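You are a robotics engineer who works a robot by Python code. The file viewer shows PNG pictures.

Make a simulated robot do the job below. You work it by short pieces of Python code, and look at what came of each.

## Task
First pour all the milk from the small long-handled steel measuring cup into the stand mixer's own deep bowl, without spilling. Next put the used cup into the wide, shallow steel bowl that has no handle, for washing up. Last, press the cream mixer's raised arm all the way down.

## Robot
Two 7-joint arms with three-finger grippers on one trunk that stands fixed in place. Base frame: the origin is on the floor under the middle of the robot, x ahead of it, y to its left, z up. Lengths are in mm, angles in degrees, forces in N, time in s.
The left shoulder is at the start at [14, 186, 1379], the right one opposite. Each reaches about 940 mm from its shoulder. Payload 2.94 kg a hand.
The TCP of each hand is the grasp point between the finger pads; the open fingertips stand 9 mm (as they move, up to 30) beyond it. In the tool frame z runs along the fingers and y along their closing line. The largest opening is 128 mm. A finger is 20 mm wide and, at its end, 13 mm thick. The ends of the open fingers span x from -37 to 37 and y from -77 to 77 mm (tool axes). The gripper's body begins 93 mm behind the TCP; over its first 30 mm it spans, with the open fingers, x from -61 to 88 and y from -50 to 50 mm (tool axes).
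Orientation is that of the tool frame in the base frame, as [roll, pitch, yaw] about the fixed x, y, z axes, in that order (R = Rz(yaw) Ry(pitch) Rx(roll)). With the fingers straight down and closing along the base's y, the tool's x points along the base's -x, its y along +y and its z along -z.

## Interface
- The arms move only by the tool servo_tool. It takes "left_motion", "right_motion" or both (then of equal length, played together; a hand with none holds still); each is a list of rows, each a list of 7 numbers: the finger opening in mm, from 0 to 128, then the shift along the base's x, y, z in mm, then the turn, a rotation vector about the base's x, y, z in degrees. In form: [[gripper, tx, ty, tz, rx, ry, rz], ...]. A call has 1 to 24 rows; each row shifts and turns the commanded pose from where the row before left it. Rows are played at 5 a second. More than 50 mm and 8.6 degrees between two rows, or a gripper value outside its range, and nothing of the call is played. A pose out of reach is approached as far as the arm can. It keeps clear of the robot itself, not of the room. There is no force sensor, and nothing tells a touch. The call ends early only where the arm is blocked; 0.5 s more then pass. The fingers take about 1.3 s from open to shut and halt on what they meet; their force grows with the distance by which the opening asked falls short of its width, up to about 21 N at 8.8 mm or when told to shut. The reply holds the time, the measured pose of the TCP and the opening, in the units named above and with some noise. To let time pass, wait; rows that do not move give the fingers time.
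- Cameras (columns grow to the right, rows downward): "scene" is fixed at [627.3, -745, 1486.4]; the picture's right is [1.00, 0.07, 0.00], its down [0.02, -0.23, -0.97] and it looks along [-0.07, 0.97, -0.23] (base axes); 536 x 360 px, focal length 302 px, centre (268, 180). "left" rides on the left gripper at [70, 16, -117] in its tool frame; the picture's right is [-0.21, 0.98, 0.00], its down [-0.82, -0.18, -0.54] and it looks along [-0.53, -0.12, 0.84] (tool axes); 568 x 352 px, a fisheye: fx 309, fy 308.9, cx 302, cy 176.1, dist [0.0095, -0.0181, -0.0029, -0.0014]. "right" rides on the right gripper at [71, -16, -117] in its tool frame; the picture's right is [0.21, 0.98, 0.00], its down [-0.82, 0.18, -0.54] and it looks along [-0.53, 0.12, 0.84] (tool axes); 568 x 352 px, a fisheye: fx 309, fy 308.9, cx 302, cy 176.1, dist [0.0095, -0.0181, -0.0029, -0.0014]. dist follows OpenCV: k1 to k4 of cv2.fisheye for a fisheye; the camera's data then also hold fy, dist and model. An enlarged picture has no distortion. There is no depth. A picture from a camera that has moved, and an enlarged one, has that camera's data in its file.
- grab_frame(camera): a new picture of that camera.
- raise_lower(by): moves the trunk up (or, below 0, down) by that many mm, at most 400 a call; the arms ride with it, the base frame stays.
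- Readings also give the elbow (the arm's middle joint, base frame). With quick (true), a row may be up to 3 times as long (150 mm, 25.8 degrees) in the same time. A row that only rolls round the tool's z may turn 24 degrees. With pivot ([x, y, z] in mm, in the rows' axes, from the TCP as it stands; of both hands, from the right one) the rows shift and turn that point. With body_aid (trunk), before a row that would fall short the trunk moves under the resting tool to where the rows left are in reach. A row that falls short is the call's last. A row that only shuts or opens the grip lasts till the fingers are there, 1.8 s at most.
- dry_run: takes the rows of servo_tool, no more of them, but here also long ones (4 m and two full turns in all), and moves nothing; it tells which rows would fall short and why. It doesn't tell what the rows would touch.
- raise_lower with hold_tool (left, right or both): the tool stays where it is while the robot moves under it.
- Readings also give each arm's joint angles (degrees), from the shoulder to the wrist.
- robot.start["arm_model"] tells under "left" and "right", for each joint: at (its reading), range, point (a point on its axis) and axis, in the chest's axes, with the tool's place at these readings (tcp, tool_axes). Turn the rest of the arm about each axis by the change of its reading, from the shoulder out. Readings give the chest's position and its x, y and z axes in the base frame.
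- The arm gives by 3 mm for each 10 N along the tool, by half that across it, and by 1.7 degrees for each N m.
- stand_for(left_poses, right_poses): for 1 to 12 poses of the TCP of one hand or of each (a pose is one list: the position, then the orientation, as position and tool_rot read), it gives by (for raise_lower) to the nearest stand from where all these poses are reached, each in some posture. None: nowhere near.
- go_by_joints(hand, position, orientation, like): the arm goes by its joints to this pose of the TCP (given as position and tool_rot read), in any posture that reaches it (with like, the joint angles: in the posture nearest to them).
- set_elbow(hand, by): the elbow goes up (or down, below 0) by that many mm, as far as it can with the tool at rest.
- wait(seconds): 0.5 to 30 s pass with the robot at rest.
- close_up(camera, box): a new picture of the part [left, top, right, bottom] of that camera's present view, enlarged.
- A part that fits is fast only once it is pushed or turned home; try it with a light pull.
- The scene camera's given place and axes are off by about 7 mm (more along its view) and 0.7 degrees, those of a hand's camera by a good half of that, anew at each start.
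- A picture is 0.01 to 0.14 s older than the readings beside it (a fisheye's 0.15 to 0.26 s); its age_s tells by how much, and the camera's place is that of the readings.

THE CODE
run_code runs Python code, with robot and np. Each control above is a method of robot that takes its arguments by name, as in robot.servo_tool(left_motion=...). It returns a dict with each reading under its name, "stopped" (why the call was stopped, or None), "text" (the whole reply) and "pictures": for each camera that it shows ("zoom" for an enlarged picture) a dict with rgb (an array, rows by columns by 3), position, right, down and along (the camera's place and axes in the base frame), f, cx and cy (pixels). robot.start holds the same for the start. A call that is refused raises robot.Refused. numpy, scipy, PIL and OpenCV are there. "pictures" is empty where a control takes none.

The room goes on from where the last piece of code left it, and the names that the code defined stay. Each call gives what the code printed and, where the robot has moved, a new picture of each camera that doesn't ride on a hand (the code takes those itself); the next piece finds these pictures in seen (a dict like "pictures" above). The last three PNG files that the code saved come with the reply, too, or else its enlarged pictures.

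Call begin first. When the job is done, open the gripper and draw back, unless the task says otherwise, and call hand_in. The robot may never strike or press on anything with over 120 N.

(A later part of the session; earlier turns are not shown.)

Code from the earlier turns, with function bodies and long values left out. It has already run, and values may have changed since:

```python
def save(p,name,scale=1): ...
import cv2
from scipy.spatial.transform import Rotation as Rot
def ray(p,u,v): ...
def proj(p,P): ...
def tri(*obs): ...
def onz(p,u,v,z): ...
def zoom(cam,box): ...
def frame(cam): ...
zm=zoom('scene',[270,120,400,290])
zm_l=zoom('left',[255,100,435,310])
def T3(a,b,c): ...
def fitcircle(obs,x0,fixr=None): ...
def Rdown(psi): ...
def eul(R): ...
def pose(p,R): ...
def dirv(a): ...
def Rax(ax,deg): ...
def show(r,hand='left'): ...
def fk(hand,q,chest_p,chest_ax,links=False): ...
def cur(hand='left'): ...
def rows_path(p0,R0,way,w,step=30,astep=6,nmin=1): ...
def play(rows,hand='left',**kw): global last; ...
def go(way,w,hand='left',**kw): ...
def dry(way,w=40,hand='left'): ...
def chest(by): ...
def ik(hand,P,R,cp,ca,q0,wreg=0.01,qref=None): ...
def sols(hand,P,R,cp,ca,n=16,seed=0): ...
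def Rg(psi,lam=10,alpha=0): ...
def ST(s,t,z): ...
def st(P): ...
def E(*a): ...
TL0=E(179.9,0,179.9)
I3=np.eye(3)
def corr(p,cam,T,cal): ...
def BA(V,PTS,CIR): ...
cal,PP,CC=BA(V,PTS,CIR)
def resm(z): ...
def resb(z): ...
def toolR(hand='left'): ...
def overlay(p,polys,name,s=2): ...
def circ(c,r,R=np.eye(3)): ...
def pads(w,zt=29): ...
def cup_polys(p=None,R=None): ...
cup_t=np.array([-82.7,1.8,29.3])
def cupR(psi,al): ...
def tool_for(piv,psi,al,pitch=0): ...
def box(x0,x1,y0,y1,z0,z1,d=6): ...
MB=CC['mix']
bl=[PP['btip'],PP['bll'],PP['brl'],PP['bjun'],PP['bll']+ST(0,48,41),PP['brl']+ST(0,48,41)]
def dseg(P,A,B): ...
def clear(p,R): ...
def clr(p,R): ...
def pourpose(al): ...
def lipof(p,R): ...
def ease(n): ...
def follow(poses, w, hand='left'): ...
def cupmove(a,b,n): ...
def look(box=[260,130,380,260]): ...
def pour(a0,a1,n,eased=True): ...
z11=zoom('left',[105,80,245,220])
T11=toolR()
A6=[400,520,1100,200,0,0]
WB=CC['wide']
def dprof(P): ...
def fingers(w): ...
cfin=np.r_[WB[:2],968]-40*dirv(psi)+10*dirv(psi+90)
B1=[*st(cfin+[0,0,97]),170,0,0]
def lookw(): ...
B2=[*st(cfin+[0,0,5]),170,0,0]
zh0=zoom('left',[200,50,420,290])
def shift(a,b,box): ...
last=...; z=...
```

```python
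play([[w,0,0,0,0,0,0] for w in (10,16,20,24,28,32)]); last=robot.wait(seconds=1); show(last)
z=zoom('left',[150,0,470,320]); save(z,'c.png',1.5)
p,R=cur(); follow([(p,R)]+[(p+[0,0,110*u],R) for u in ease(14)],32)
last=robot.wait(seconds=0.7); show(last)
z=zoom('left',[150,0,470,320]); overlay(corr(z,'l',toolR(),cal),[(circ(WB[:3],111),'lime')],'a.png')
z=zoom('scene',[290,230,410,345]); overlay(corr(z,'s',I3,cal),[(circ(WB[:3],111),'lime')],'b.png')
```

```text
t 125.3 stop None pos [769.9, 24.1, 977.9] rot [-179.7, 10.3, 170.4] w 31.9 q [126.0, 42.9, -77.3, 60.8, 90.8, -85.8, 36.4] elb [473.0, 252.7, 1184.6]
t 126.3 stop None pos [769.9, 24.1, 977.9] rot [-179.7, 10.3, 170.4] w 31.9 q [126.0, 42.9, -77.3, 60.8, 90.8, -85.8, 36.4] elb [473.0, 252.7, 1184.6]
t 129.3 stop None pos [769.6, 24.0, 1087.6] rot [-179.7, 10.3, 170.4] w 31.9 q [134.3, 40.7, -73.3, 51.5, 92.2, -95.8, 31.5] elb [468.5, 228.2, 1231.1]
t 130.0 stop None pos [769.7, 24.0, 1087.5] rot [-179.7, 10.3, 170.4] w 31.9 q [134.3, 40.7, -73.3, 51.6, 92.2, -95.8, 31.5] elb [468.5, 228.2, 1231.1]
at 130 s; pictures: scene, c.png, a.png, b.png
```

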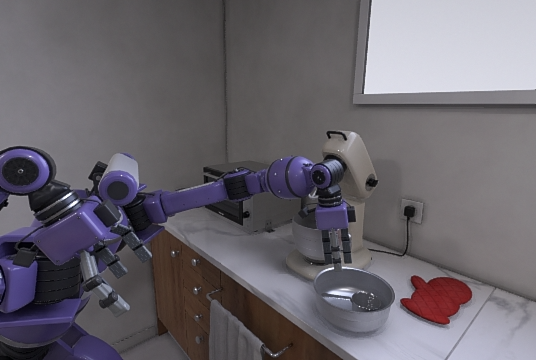

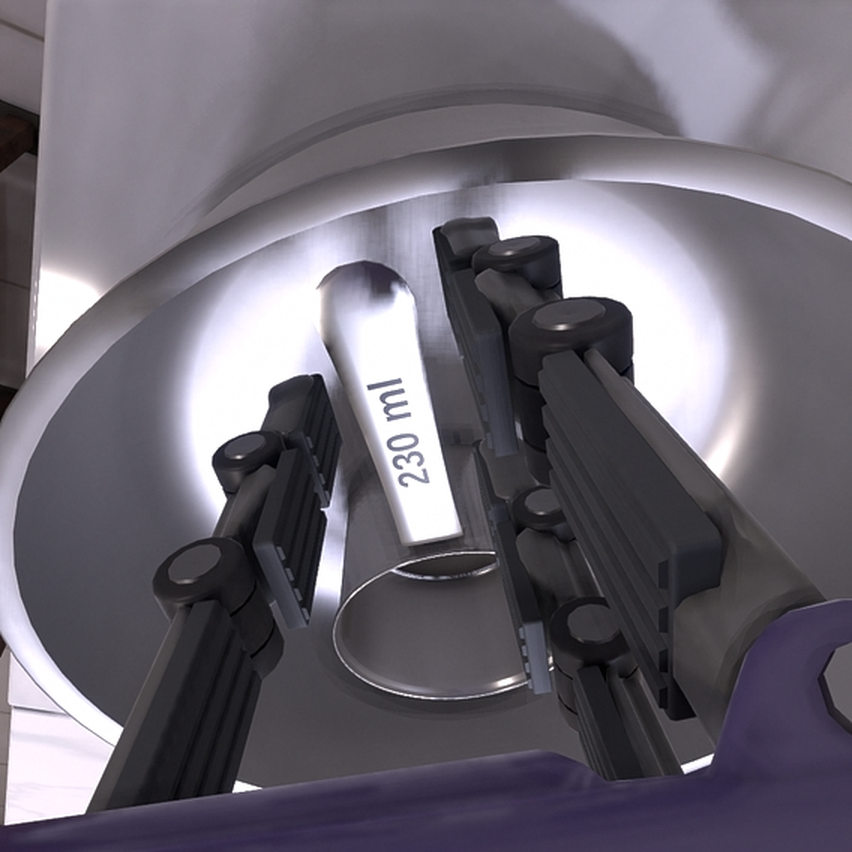

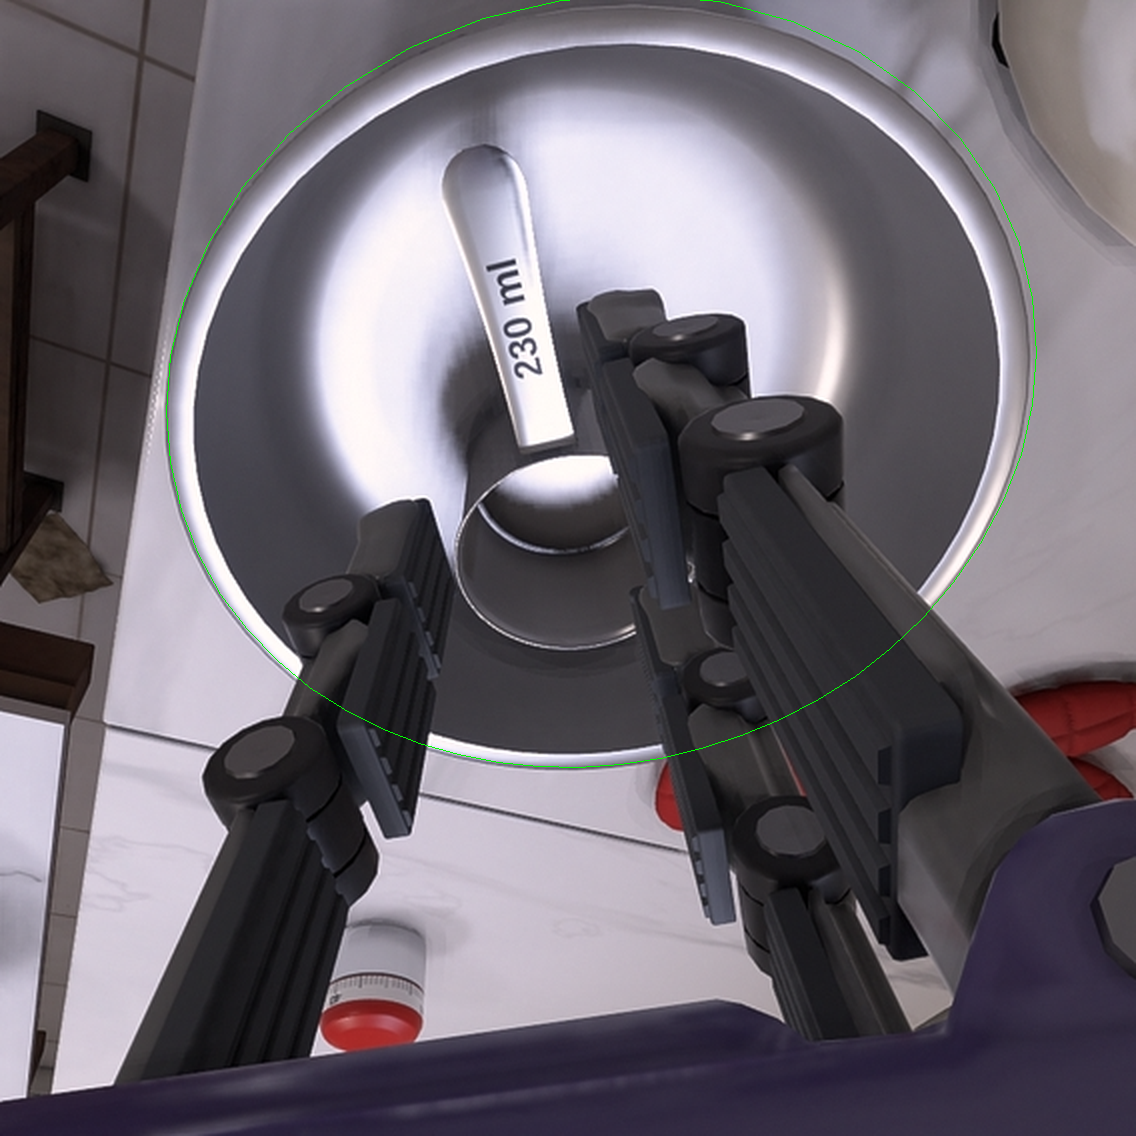

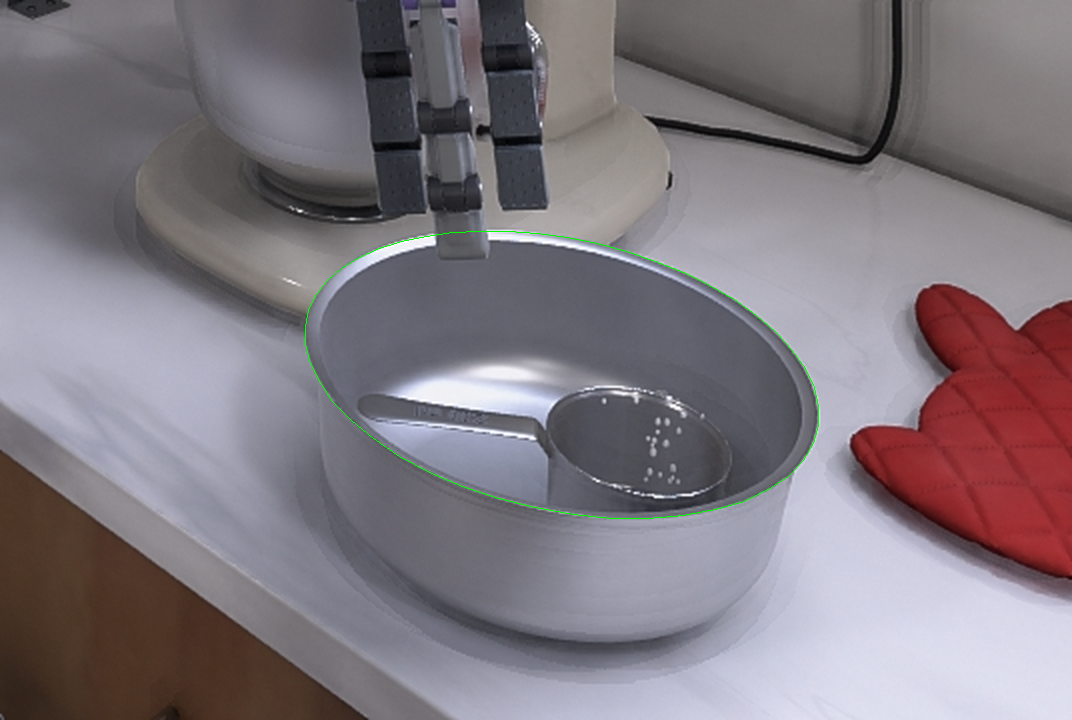

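```python
go([([560,50,1120],Rg(195,15))],32,step=25)
play([[128,0,0,0,0,0,0]])
last=robot.raise_lower(by=190,hold_tool='left'); show(last); show(last,'right'); print(last['text'].split('\n')[-3:])
W11=corr(z11,'l',T11,cal);Wm=corr(zm,'s',I3,cal);Wml=corr(zm_l,'l',TL0,cal)
print('Lcorner',st(tri((W11,178/1.5,365/1.5),(Wm,634/2.5,66/2.5))[0]))
print('Rcorner',st(tri((W11,375/1.5,210/1.5),(Wm,715/2.5,72/2.5))[0]))
print('Lbase',st(tri((Wml,648/2,960/2),(Wm,642/2.5,95/2.5))[0]))
sv=(ST(328,540,1400),Rg(225,55))
d=dry([([520,120,1250],Rg(215,40)),sv],128)
```

```text
t 132.3 stop None pos [559.2, 49.0, 1121.5] rot [179.9, 15.0, -164.8] w 31.9 q [139.4, 62.4, -71.2, 107.4, 100.6, -101.6, 91.7] elb [413.8, 351.6, 1276.6]
t 133.4 stop None pos [559.5, 49.0, 1121.4] rot [179.8, 14.9, -164.8] w 128.2 q [139.4, 62.3, -71.2, 107.2, 100.6, -101.7, 91.7] elb [413.8, 351.6, 1276.6]
t 137.0 stop None pos [560.3, 48.4, 1118.6] rot [179.6, 14.5, -165.0] w 128.2 q [107.5, 52.6, -87.1, 104.7, 85.4, -78.9, 91.2] elb [375.6, 339.1, 1411.1]
t 137.0 stop None pos [350.4, -298.8, 1378.7] rot [179.8, 30.0, -160.0] w 128.1 q [94.6, 126.6, -43.4, 131.0, -55.0, 78.0, -161.3] elb [-21.9, -523.4, 1467.4]
['trunk travel left (down, up): [-522.0, 25.0]', 'chest position: [6.5, -0.6, 1319.3]', 'chest axes: [[0.974, 0.0, -0.2265], [0.0, 1.0, 0.0], [0.2265, 0.0, 0.974]]']
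Lcorner [ 298.09  783.81 1405.37]
Rcorner [ 360.02  785.49 1406.67]
Lbase [ 292.94  801.69 1385.41]
2 every row is in reach
at 137 s; pictures: scene
```

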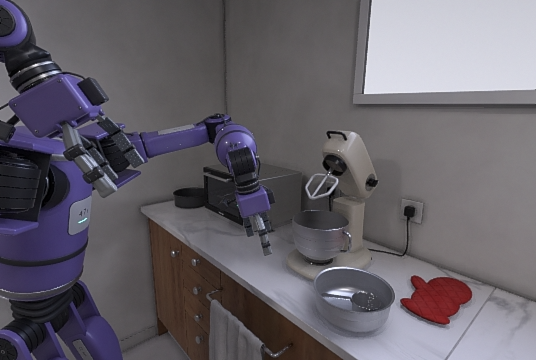

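```python
go([([520,120,1250],Rg(215,40)),sv],128); last=robot.wait(seconds=0.7); show(last)
L13=frame('left'); T13=toolR(); save(L13,'a.png',2)
z13=zoom('left',[200,20,420,240]); save(z13,'b.png',2)
zs13=zoom('scene',[310,122,390,212]); save(zs13,'c.png',2.5)
```

```text
t 139.9 stop None pos [612.6, 150.9, 1401.3] rot [-180.0, 55.3, -135.2] w 128.2 q [136.0, 54.4, -98.3, 100.1, 73.7, -102.6, 108.8] elb [315.4, 309.5, 1561.6]
t 140.6 stop None pos [611.9, 149.9, 1401.5] rot [-179.8, 55.4, -135.3] w 128.2 q [136.0, 54.4, -98.2, 100.2, 73.6, -102.6, 108.9] elb [315.4, 309.5, 1561.6]
at 141 s; pictures: scene, a.png, b.png, c.png
```

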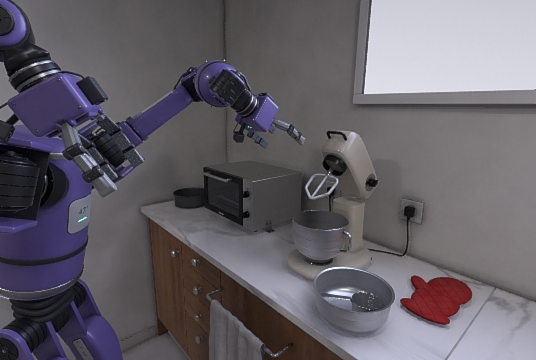

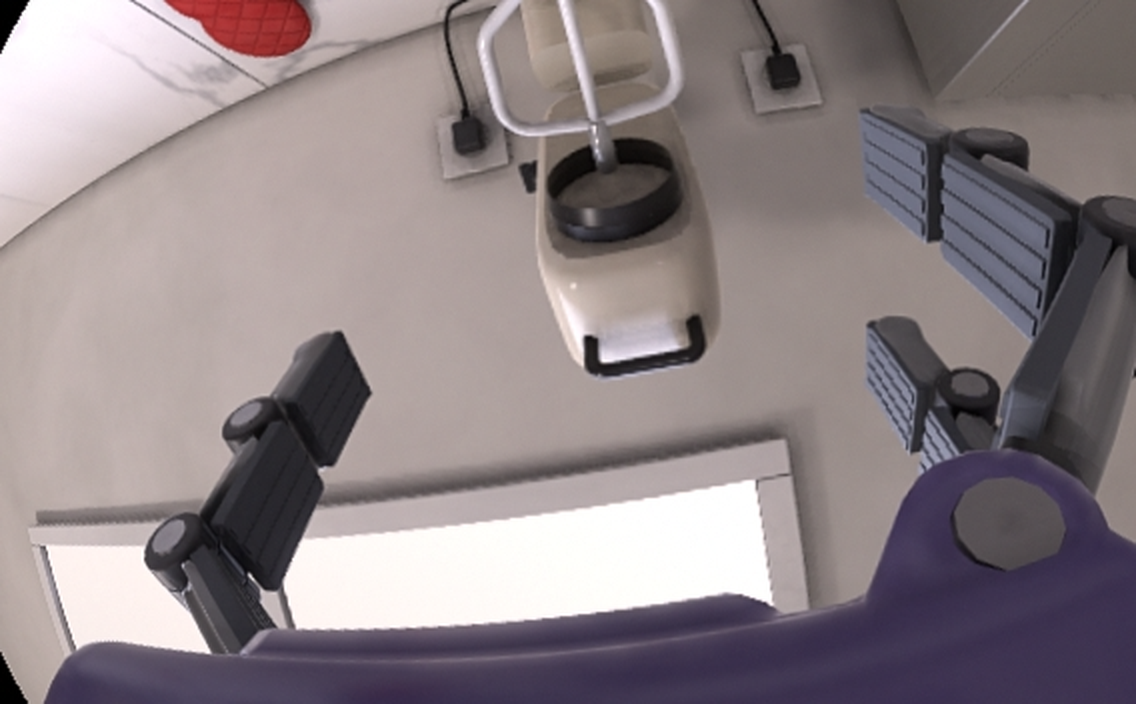

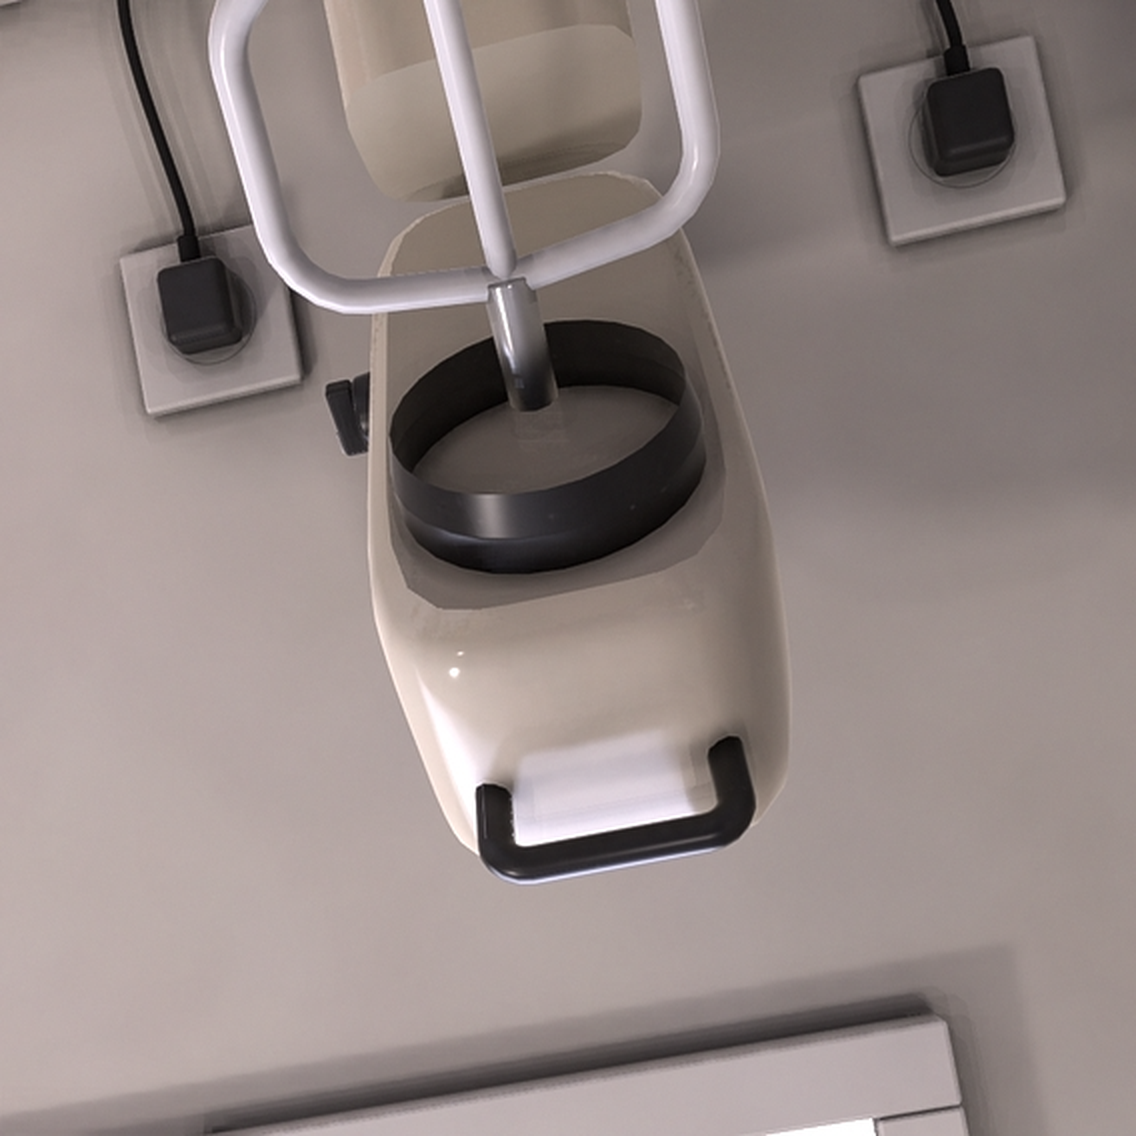

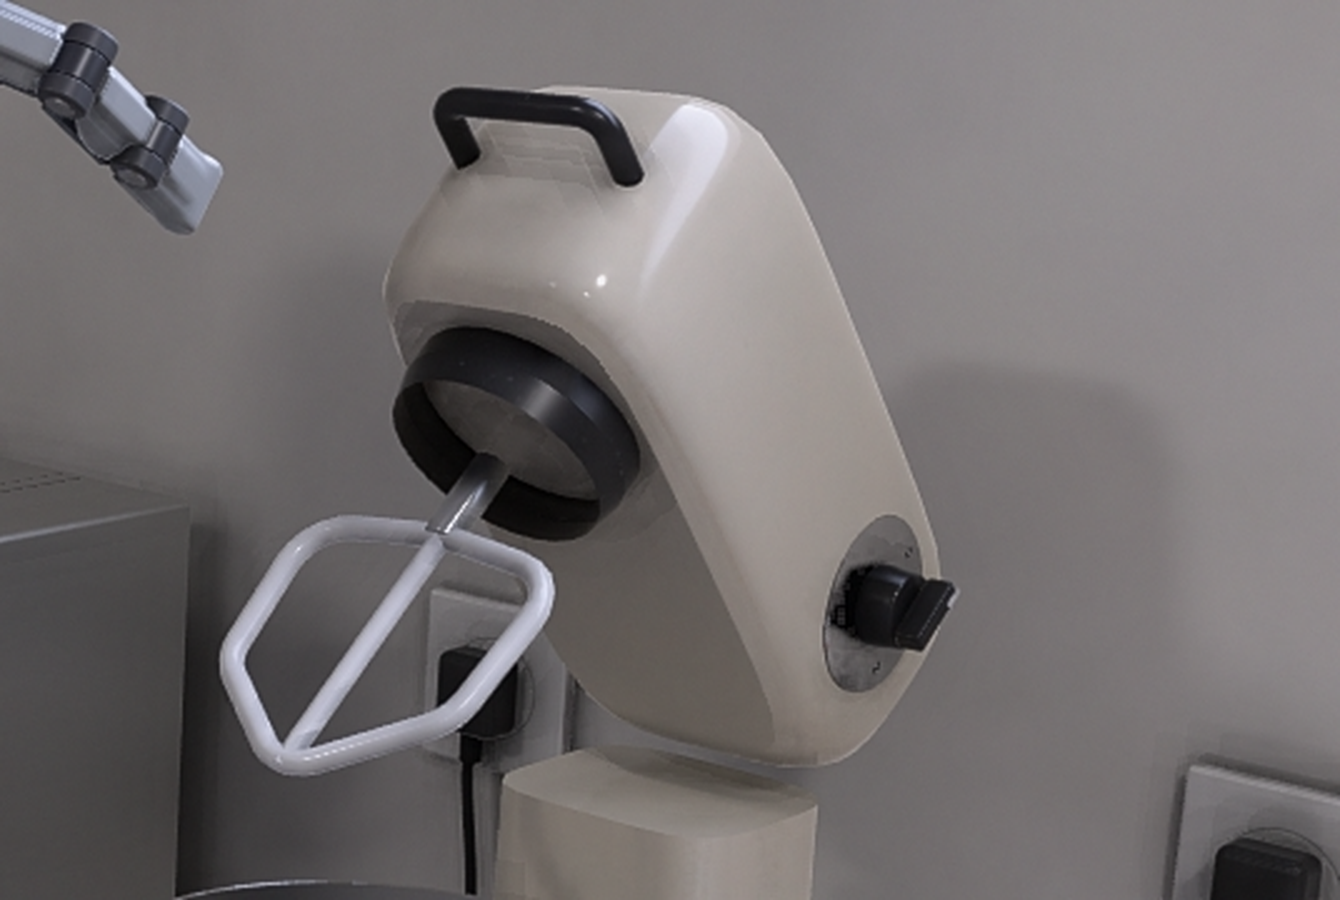

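```python
W13=corr(z13,'l',T13,cal);Ws13=corr(zs13,'s',I3,cal)
def t2(a,b,extra=()):
    X,e=tri((W13,a[0]/2,a[1]/2),(Ws13,b[0]/2.5,b[1]/2.5),*extra);return st(X).round(1),e
print('Lc',t2((735,825),(455,105),[(W11,178/1.5,365/1.5)]));print('Rc',t2((507,862),(597,115),[(W11,375/1.5,210/1.5)]))
print('Lb',t2((727,745),(467,160),[(Wml,648/2,960/2)]));print('Rb',t2((493,790),(628,177)))
print('shaft',t2((535,403),(493,462)));print('jun',t2((508,283),(440,530)))
print('colRF',t2((352,100),(690,838)));print('colRB',t2((385,195),(817,800)));print('colLF',t2((628,30),(503,782)));print('colLB',t2((635,140),(590,747)))
# column top seen from the left at the start
for uv in[(545,660),(600,575),(680,540),(785,605),(780,620)]: print(uv,st(onz(Wml,uv[0]/2,uv[1]/2,1137)).round())
def ons(p,u,v,s):
    o,d=ray(p,u,v);k=(s-st(o)[0])/st(d)[0];return st(o+k*d).round()
print('head right outline',[ons(Ws13,u/2.5,v/2.5,375) for u,v in[(700,97),(780,160),(860,350),(938,560),(905,690),(840,765),(775,740),(650,440),(620,330)]])
```

```text
Lc (array([ 298.8,  785. , 1407.2]), [2.4, 2.0, 0.5])
Rc (array([ 360.2,  783.8, 1407.2]), [2.3, 1.6, 1.7])
Lb (array([ 294.3,  801.5, 1385.6]), [2.1, 1.7, 1.2])
Rb (array([ 364.4,  796.6, 1385.7]), [1.1, 1.1])
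shaft (array([ 330.8,  777.1, 1284.2]), [1.7, 1.7])
jun (array([ 330.6,  749.2, 1262.6]), [1.0, 1.0])
colRF (array([ 375.7,  852.3, 1142.2]), [3.5, 3.5])
colRB (array([ 380.7,  927.4, 1140.9]), [0.8, 0.8])
colLF (array([ 280.8,  864.9, 1136.8]), [1.6, 1.6])
colLB (array([ 281.7,  922.5, 1142.7]), [3.6, 3.6])
(545, 660) [ 372.  863. 1137.]
(600, 575) [ 314.  852. 1137.]
(680, 540) [ 277.  871. 1137.]
(785, 605) [ 281.  941. 1137.]
(780, 620) [ 290.  945. 1137.]
head right outline [array([ 375.,  820., 1411.]), array([ 375.,  873., 1387.]), array([ 375.,  938., 1313.]), array([ 375., 1011., 1222.]), array([ 375.,  995., 1171.]), array([ 375.,  951., 1148.]), array([ 375.,  903., 1167.]), array([ 375.,  805., 1294.]), array([ 375.,  783., 1334.])]
at 141 s; pictures: none, as the robot has not moved
```

```python
H=np.array([942.,1140.]);bar0=np.array([783.,1409.]);sB=329.5
tv=ST(0,1,0);sv_=ST(1,0,0);zv=np.array([0,0,1.])
def Rpress(b):
    b=np.radians(b);z=np.cos(b)*tv-np.sin(b)*zv;y=np.sin(b)*tv+np.cos(b)*zv;return Rot.from_matrix(np.c_[np.cross(y,z),y,z])
def barat(phi):
    f=np.radians(phi);v=bar0-H;return H+np.array([v[0]*np.cos(f)-v[1]*np.sin(f),v[0]*np.sin(f)+v[1]*np.cos(f)])
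def presspose(phi,back=0):
    R=Rpress(46-0.8*phi);b=barat(phi);return ST(sB,*b)-(16+back)*R.as_matrix()[:,2],R
print([barat(f).round() for f in(0,10,25,40,50)])
mid=(ST(329,600,1450),Rpress(40))
d=dry([mid,presspose(0,60),presspose(0)]+[presspose(f) for f in(10,20,30,40,50,54)]+[presspose(52,100)],40)
if 'every row' in d['text']:
    go([mid],60); go([presspose(0,60)],60,step=20); last=robot.wait(seconds=0.7); show(last)
    z14=zoom('left',[170,20,450,300]);T14=toolR()
    barl=np.array([ST(294,800,1386),ST(295,783,1409),ST(364,783,1409),ST(364.5,800,1386)])
    overlay(corr(z14,'l',T14,cal),[(barl,'red')]+pads(60),'a.png')
    z=zoom('scene',[290,90,400,200]); overlay(corr(z,'s',I3,cal),[(barl,'red')]+pads(60),'b.png')
```

```text
[array([ 783., 1409.]), array([ 739., 1377.]), array([ 684., 1317.]), array([ 647., 1244.]), array([ 634., 1191.])]
11 every row is in reach
t 144.1 stop None pos [658.2, 192.4, 1449.4] rot [129.8, 0.2, 135.0] w 59.8 q [141.8, 55.3, -104.8, 84.8, 80.5, -94.7, 3.9] elb [299.0, 310.5, 1582.5]
t 146.0 stop None pos [747.3, 282.5, 1464.0] rot [136.0, -0.2, 135.3] w 59.8 q [133.8, 51.6, -102.3, 54.4, 81.5, -88.0, -20.3] elb [333.2, 294.4, 1547.6]
t 146.7 stop None pos [748.0, 282.2, 1463.7] rot [135.7, -0.2, 135.4] w 59.8 q [133.7, 51.4, -102.3, 54.2, 81.5, -87.9, -20.3] elb [335.5, 295.3, 1545.4]
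at 147 s; pictures: scene, a.png, b.png
```

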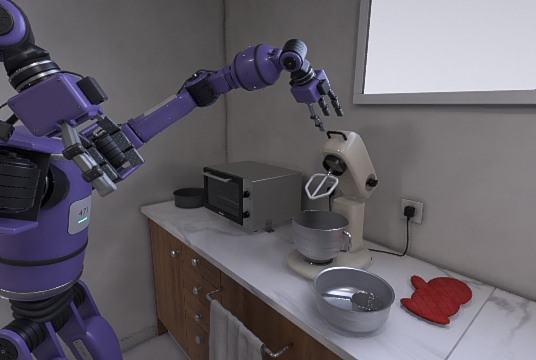

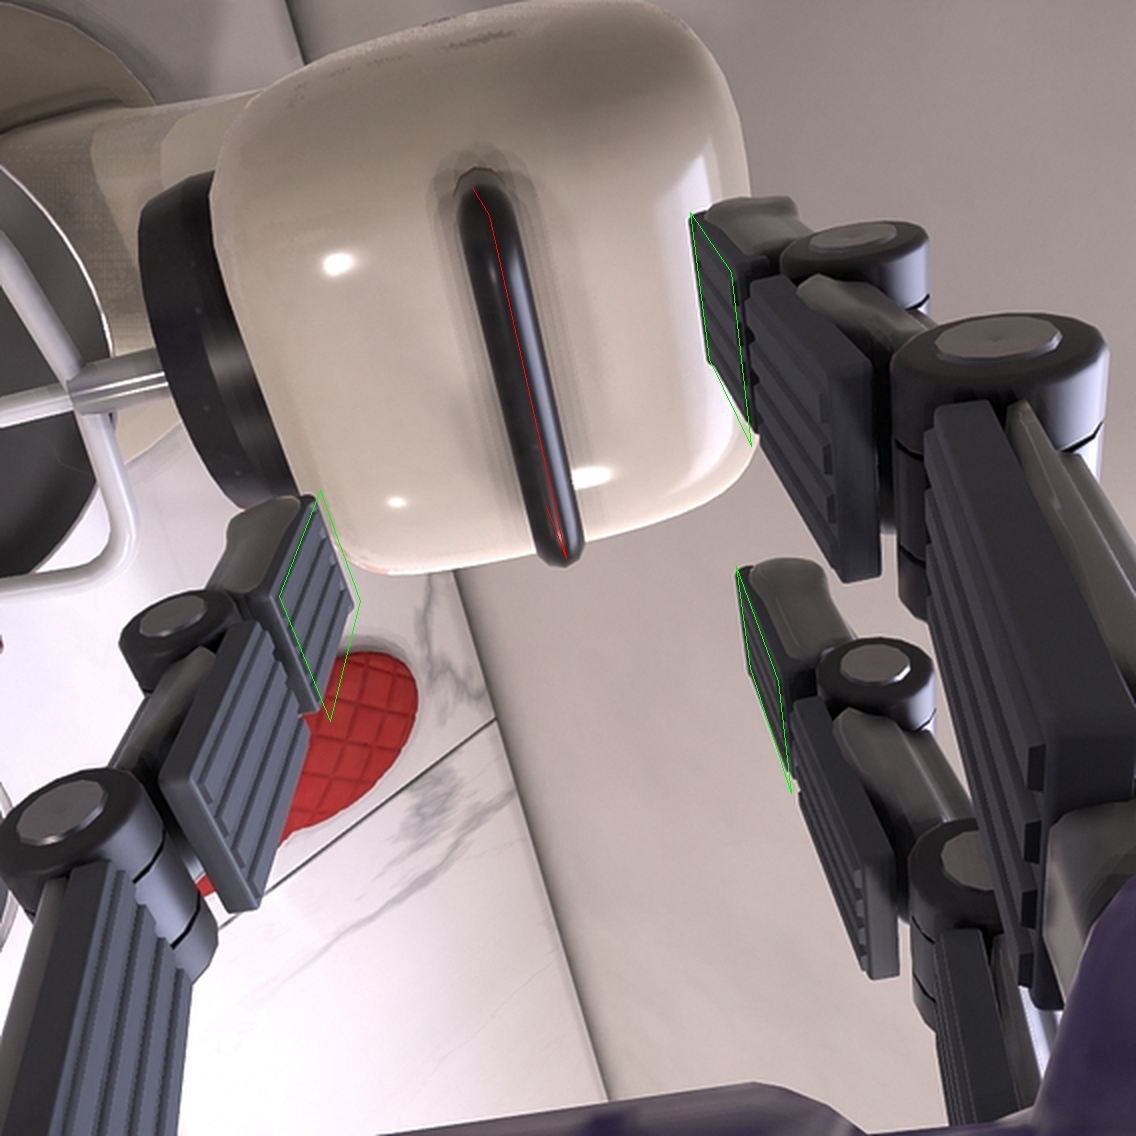

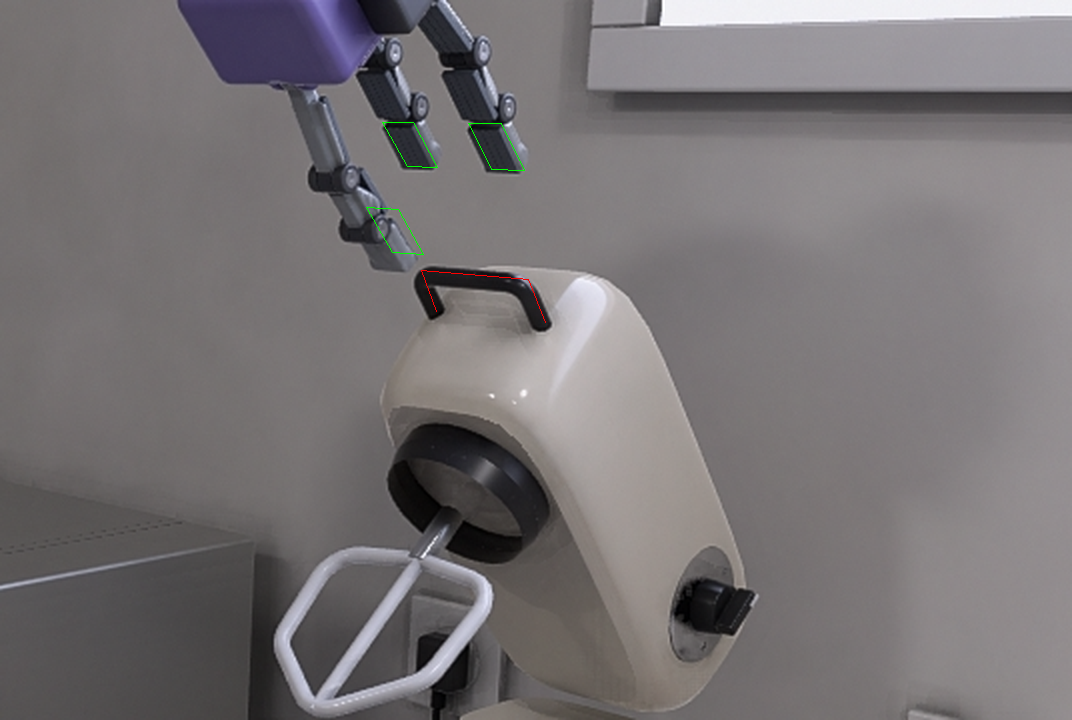

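```python
bar0=np.array([783.5,1407.5]); rec0=zoom('scene',[275,120,400,295])
play([[40,0,0,0,0,0,0]])
go([presspose(0)],40,step=10); last=robot.wait(seconds=0.6); show(last)
p,R=cur(); print('err tool',R.as_matrix().T@(p-presspose(0)[0]))
play([[w,0,0,0,0,0,0] for w in(32,25,19,13)]); last=robot.wait(seconds=0.8); show(last)
def lookh(box=[290,90,400,200]):
    z=zoom('left',[170,20,450,300]); save(z,'a.png',2)
    zz=zoom('scene',box); save(zz,'b.png',2); return z,zz
z15,zs15=lookh()
```

```text
t 147.7 stop None pos [748.1, 282.3, 1463.7] rot [135.7, -0.2, 135.4] w 39.2 q [133.7, 51.5, -102.3, 54.3, 81.4, -87.9, -20.3] elb [335.5, 295.3, 1545.4]
t 149.6 stop None pos [777.6, 313.7, 1418.9] rot [136.3, 0.1, 134.8] w 39.2 q [128.9, 51.1, -103.4, 49.9, 81.4, -81.8, -22.8] elb [346.3, 300.2, 1522.1]
t 150.2 stop None pos [777.3, 313.4, 1418.8] rot [136.3, 0.1, 134.8] w 39.2 q [128.9, 51.1, -103.4, 49.9, 81.5, -81.8, -22.8] elb [346.3, 300.2, 1522.1]
err tool [ 1.47 -0.97 -0.64]
t 151.5 stop None pos [777.4, 313.3, 1418.5] rot [136.3, 0.1, 134.8] w 13.1 q [128.9, 51.1, -103.3, 50.0, 81.5, -81.8, -22.7] elb [349.5, 298.4, 1519.8]
t 152.3 stop None pos [777.3, 313.2, 1418.5] rot [136.3, 0.1, 134.8] w 13.1 q [128.9, 51.1, -103.4, 50.0, 81.5, -81.8, -22.7] elb [349.5, 298.4, 1519.8]
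at 152 s; pictures: scene, a.png, b.png
```

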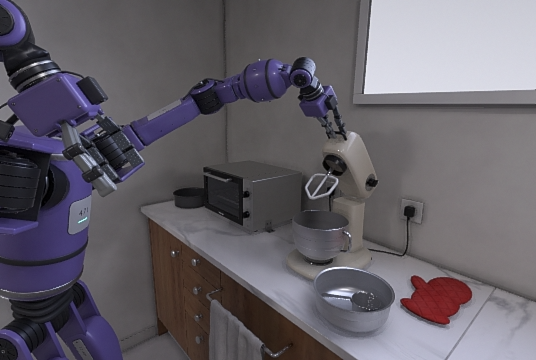

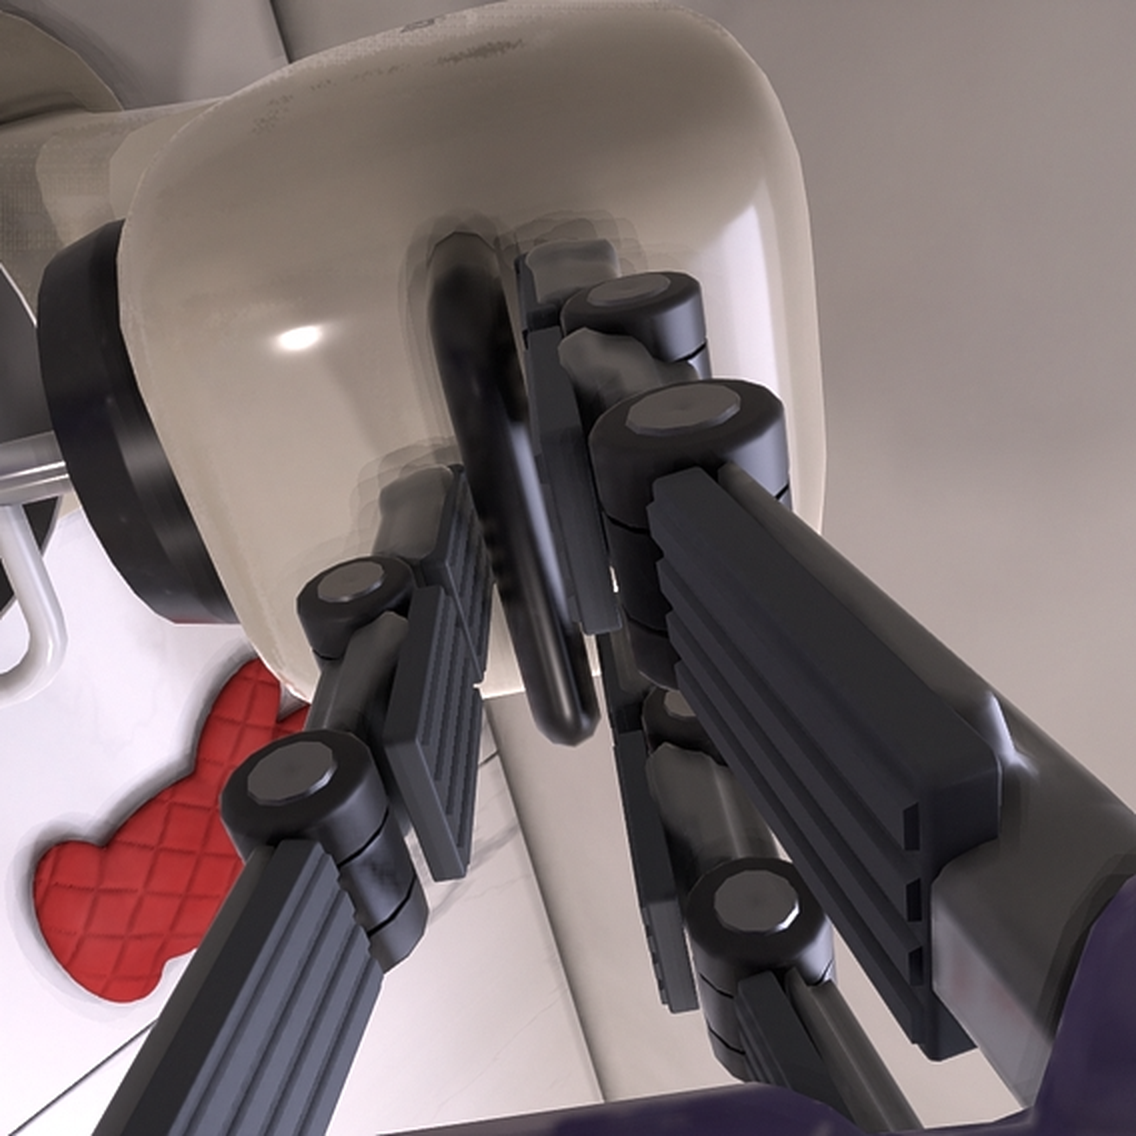

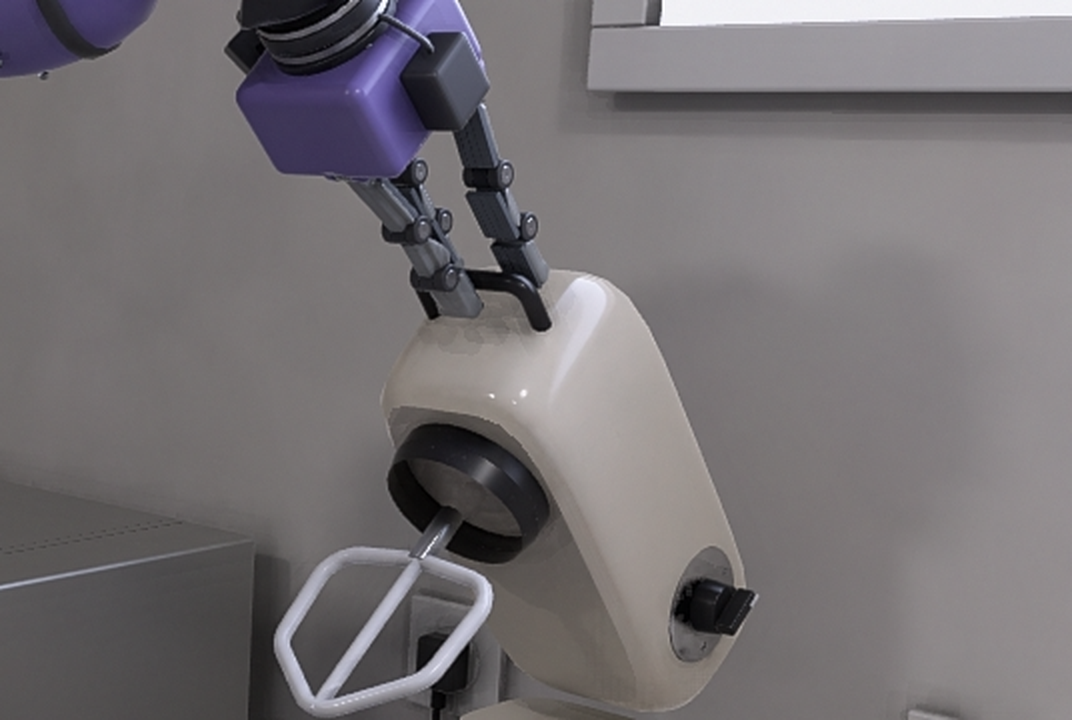

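```python
def arc(f0,f1,n,w=13):
    global last
    follow([presspose(f0)]+[presspose(f0+(f1-f0)*u) for u in ease(n)],w)
    last=robot.wait(seconds=0.6); show(last)
    p,R=cur(); print('err tool',R.as_matrix().T@(p-presspose(f1)[0]),'rot',(R*presspose(f1)[1].inv()).as_rotvec(degrees=True))
def rotpt(P,phi):
    q=st(P);f=np.radians(phi);v=q[1:]-H;return ST(q[0],*(H+np.array([v[0]*np.cos(f)-v[1]*np.sin(f),v[0]*np.sin(f)+v[1]*np.cos(f)])))
def checkhead(phi):
    z=zoom('left',[170,20,450,300]); save(z,'a.png',1.5)
    zz=zoom('scene',[275,120,400,295])
    B=[rotpt(bl[i],phi) for i in(4,1,0,3,0,2,5)]
    overlay(corr(zz,'s',I3,cal),[(np.array(B),'red'),(np.array([rotpt(P,phi) for P in barl]),'red'),(circ(MB[:3],MB[3]),'lime')],'b.png',3)
    return z,zz
arc(0,3,8); _=checkhead(3)
```

```text
t 154.2 stop None pos [771.5, 305.3, 1412.6] rot [133.1, -0.2, 135.1] w 14.2 q [129.5, 52.9, -104.5, 57.4, 78.1, -81.5, -16.6] elb [342.3, 311.9, 1525.2]
t 154.8 stop None pos [771.7, 305.0, 1412.2] rot [133.2, -0.2, 135.0] w 14.2 q [129.4, 52.9, -104.5, 57.3, 78.1, -81.5, -16.7] elb [341.1, 311.1, 1523.6]
err tool [-0.5   3.9   0.75] rot [ 0.42 -0.14 -0.  ]
at 155 s; pictures: scene, a.png, b.png
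```

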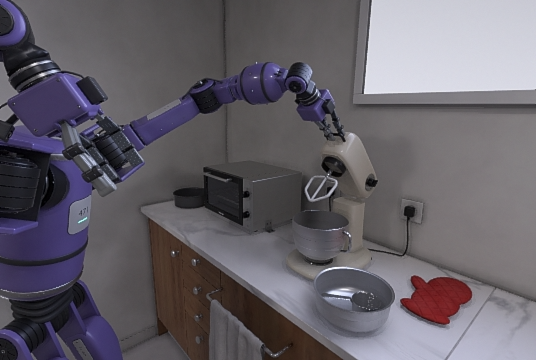

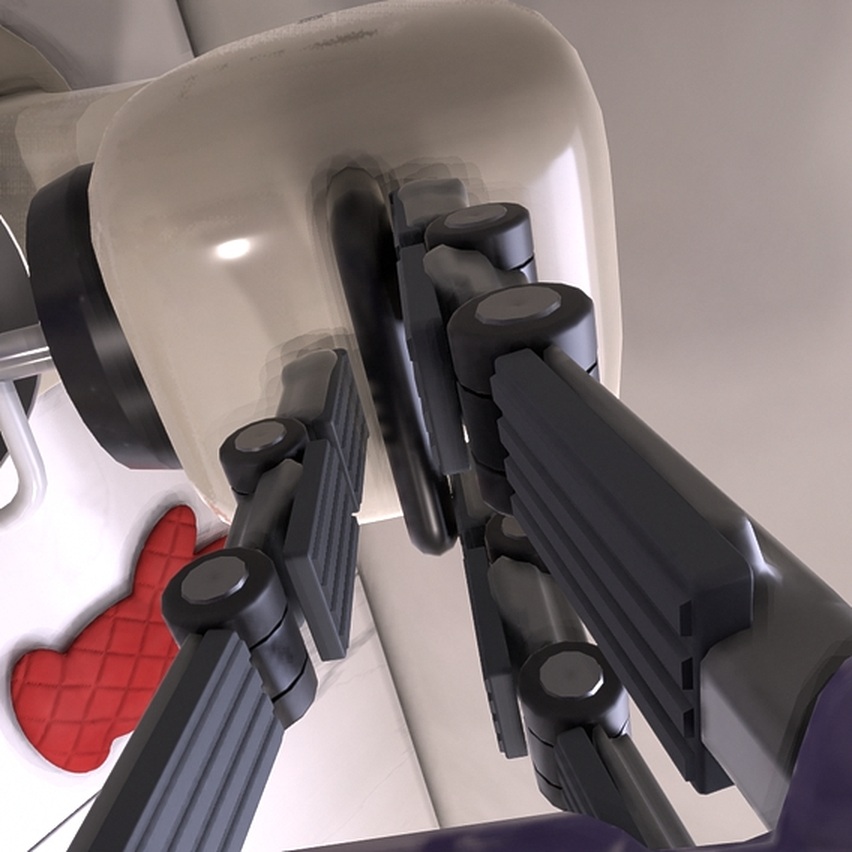

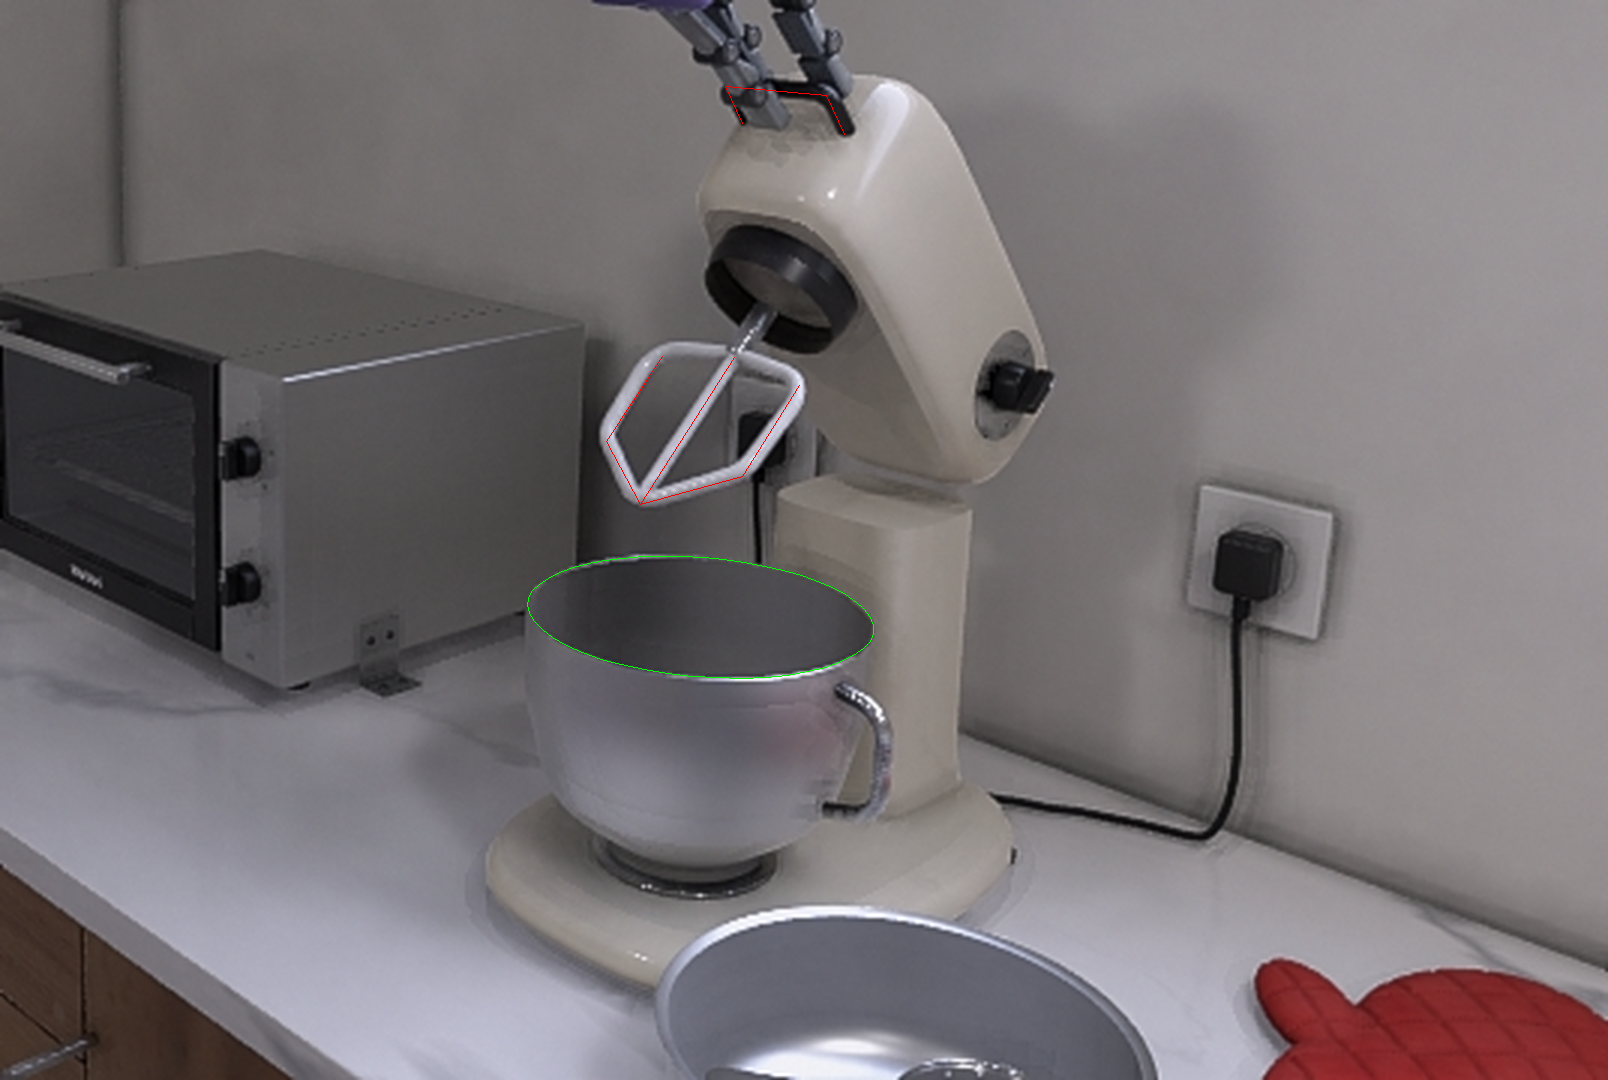

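```python
arc(3,20,20); _=checkhead(20)
```

```text
t 159.1 stop None pos [718.7, 251.9, 1342.7] rot [120.3, 0.2, 134.7] w 13.8 q [130.9, 56.9, -110.7, 89.2, 62.7, -85.0, 13.2] elb [330.1, 332.3, 1524.9]
t 159.7 stop None pos [718.7, 252.0, 1342.7] rot [120.3, 0.2, 134.7] w 13.2 q [131.0, 56.9, -110.7, 89.2, 62.8, -85.0, 13.1] elb [332.1, 334.3, 1523.8]
err tool [-0.51 -2.79  0.1 ] rot [-0.35  0.07 -0.3 ]
at 160 s; pictures: scene, a.png, b.png
```

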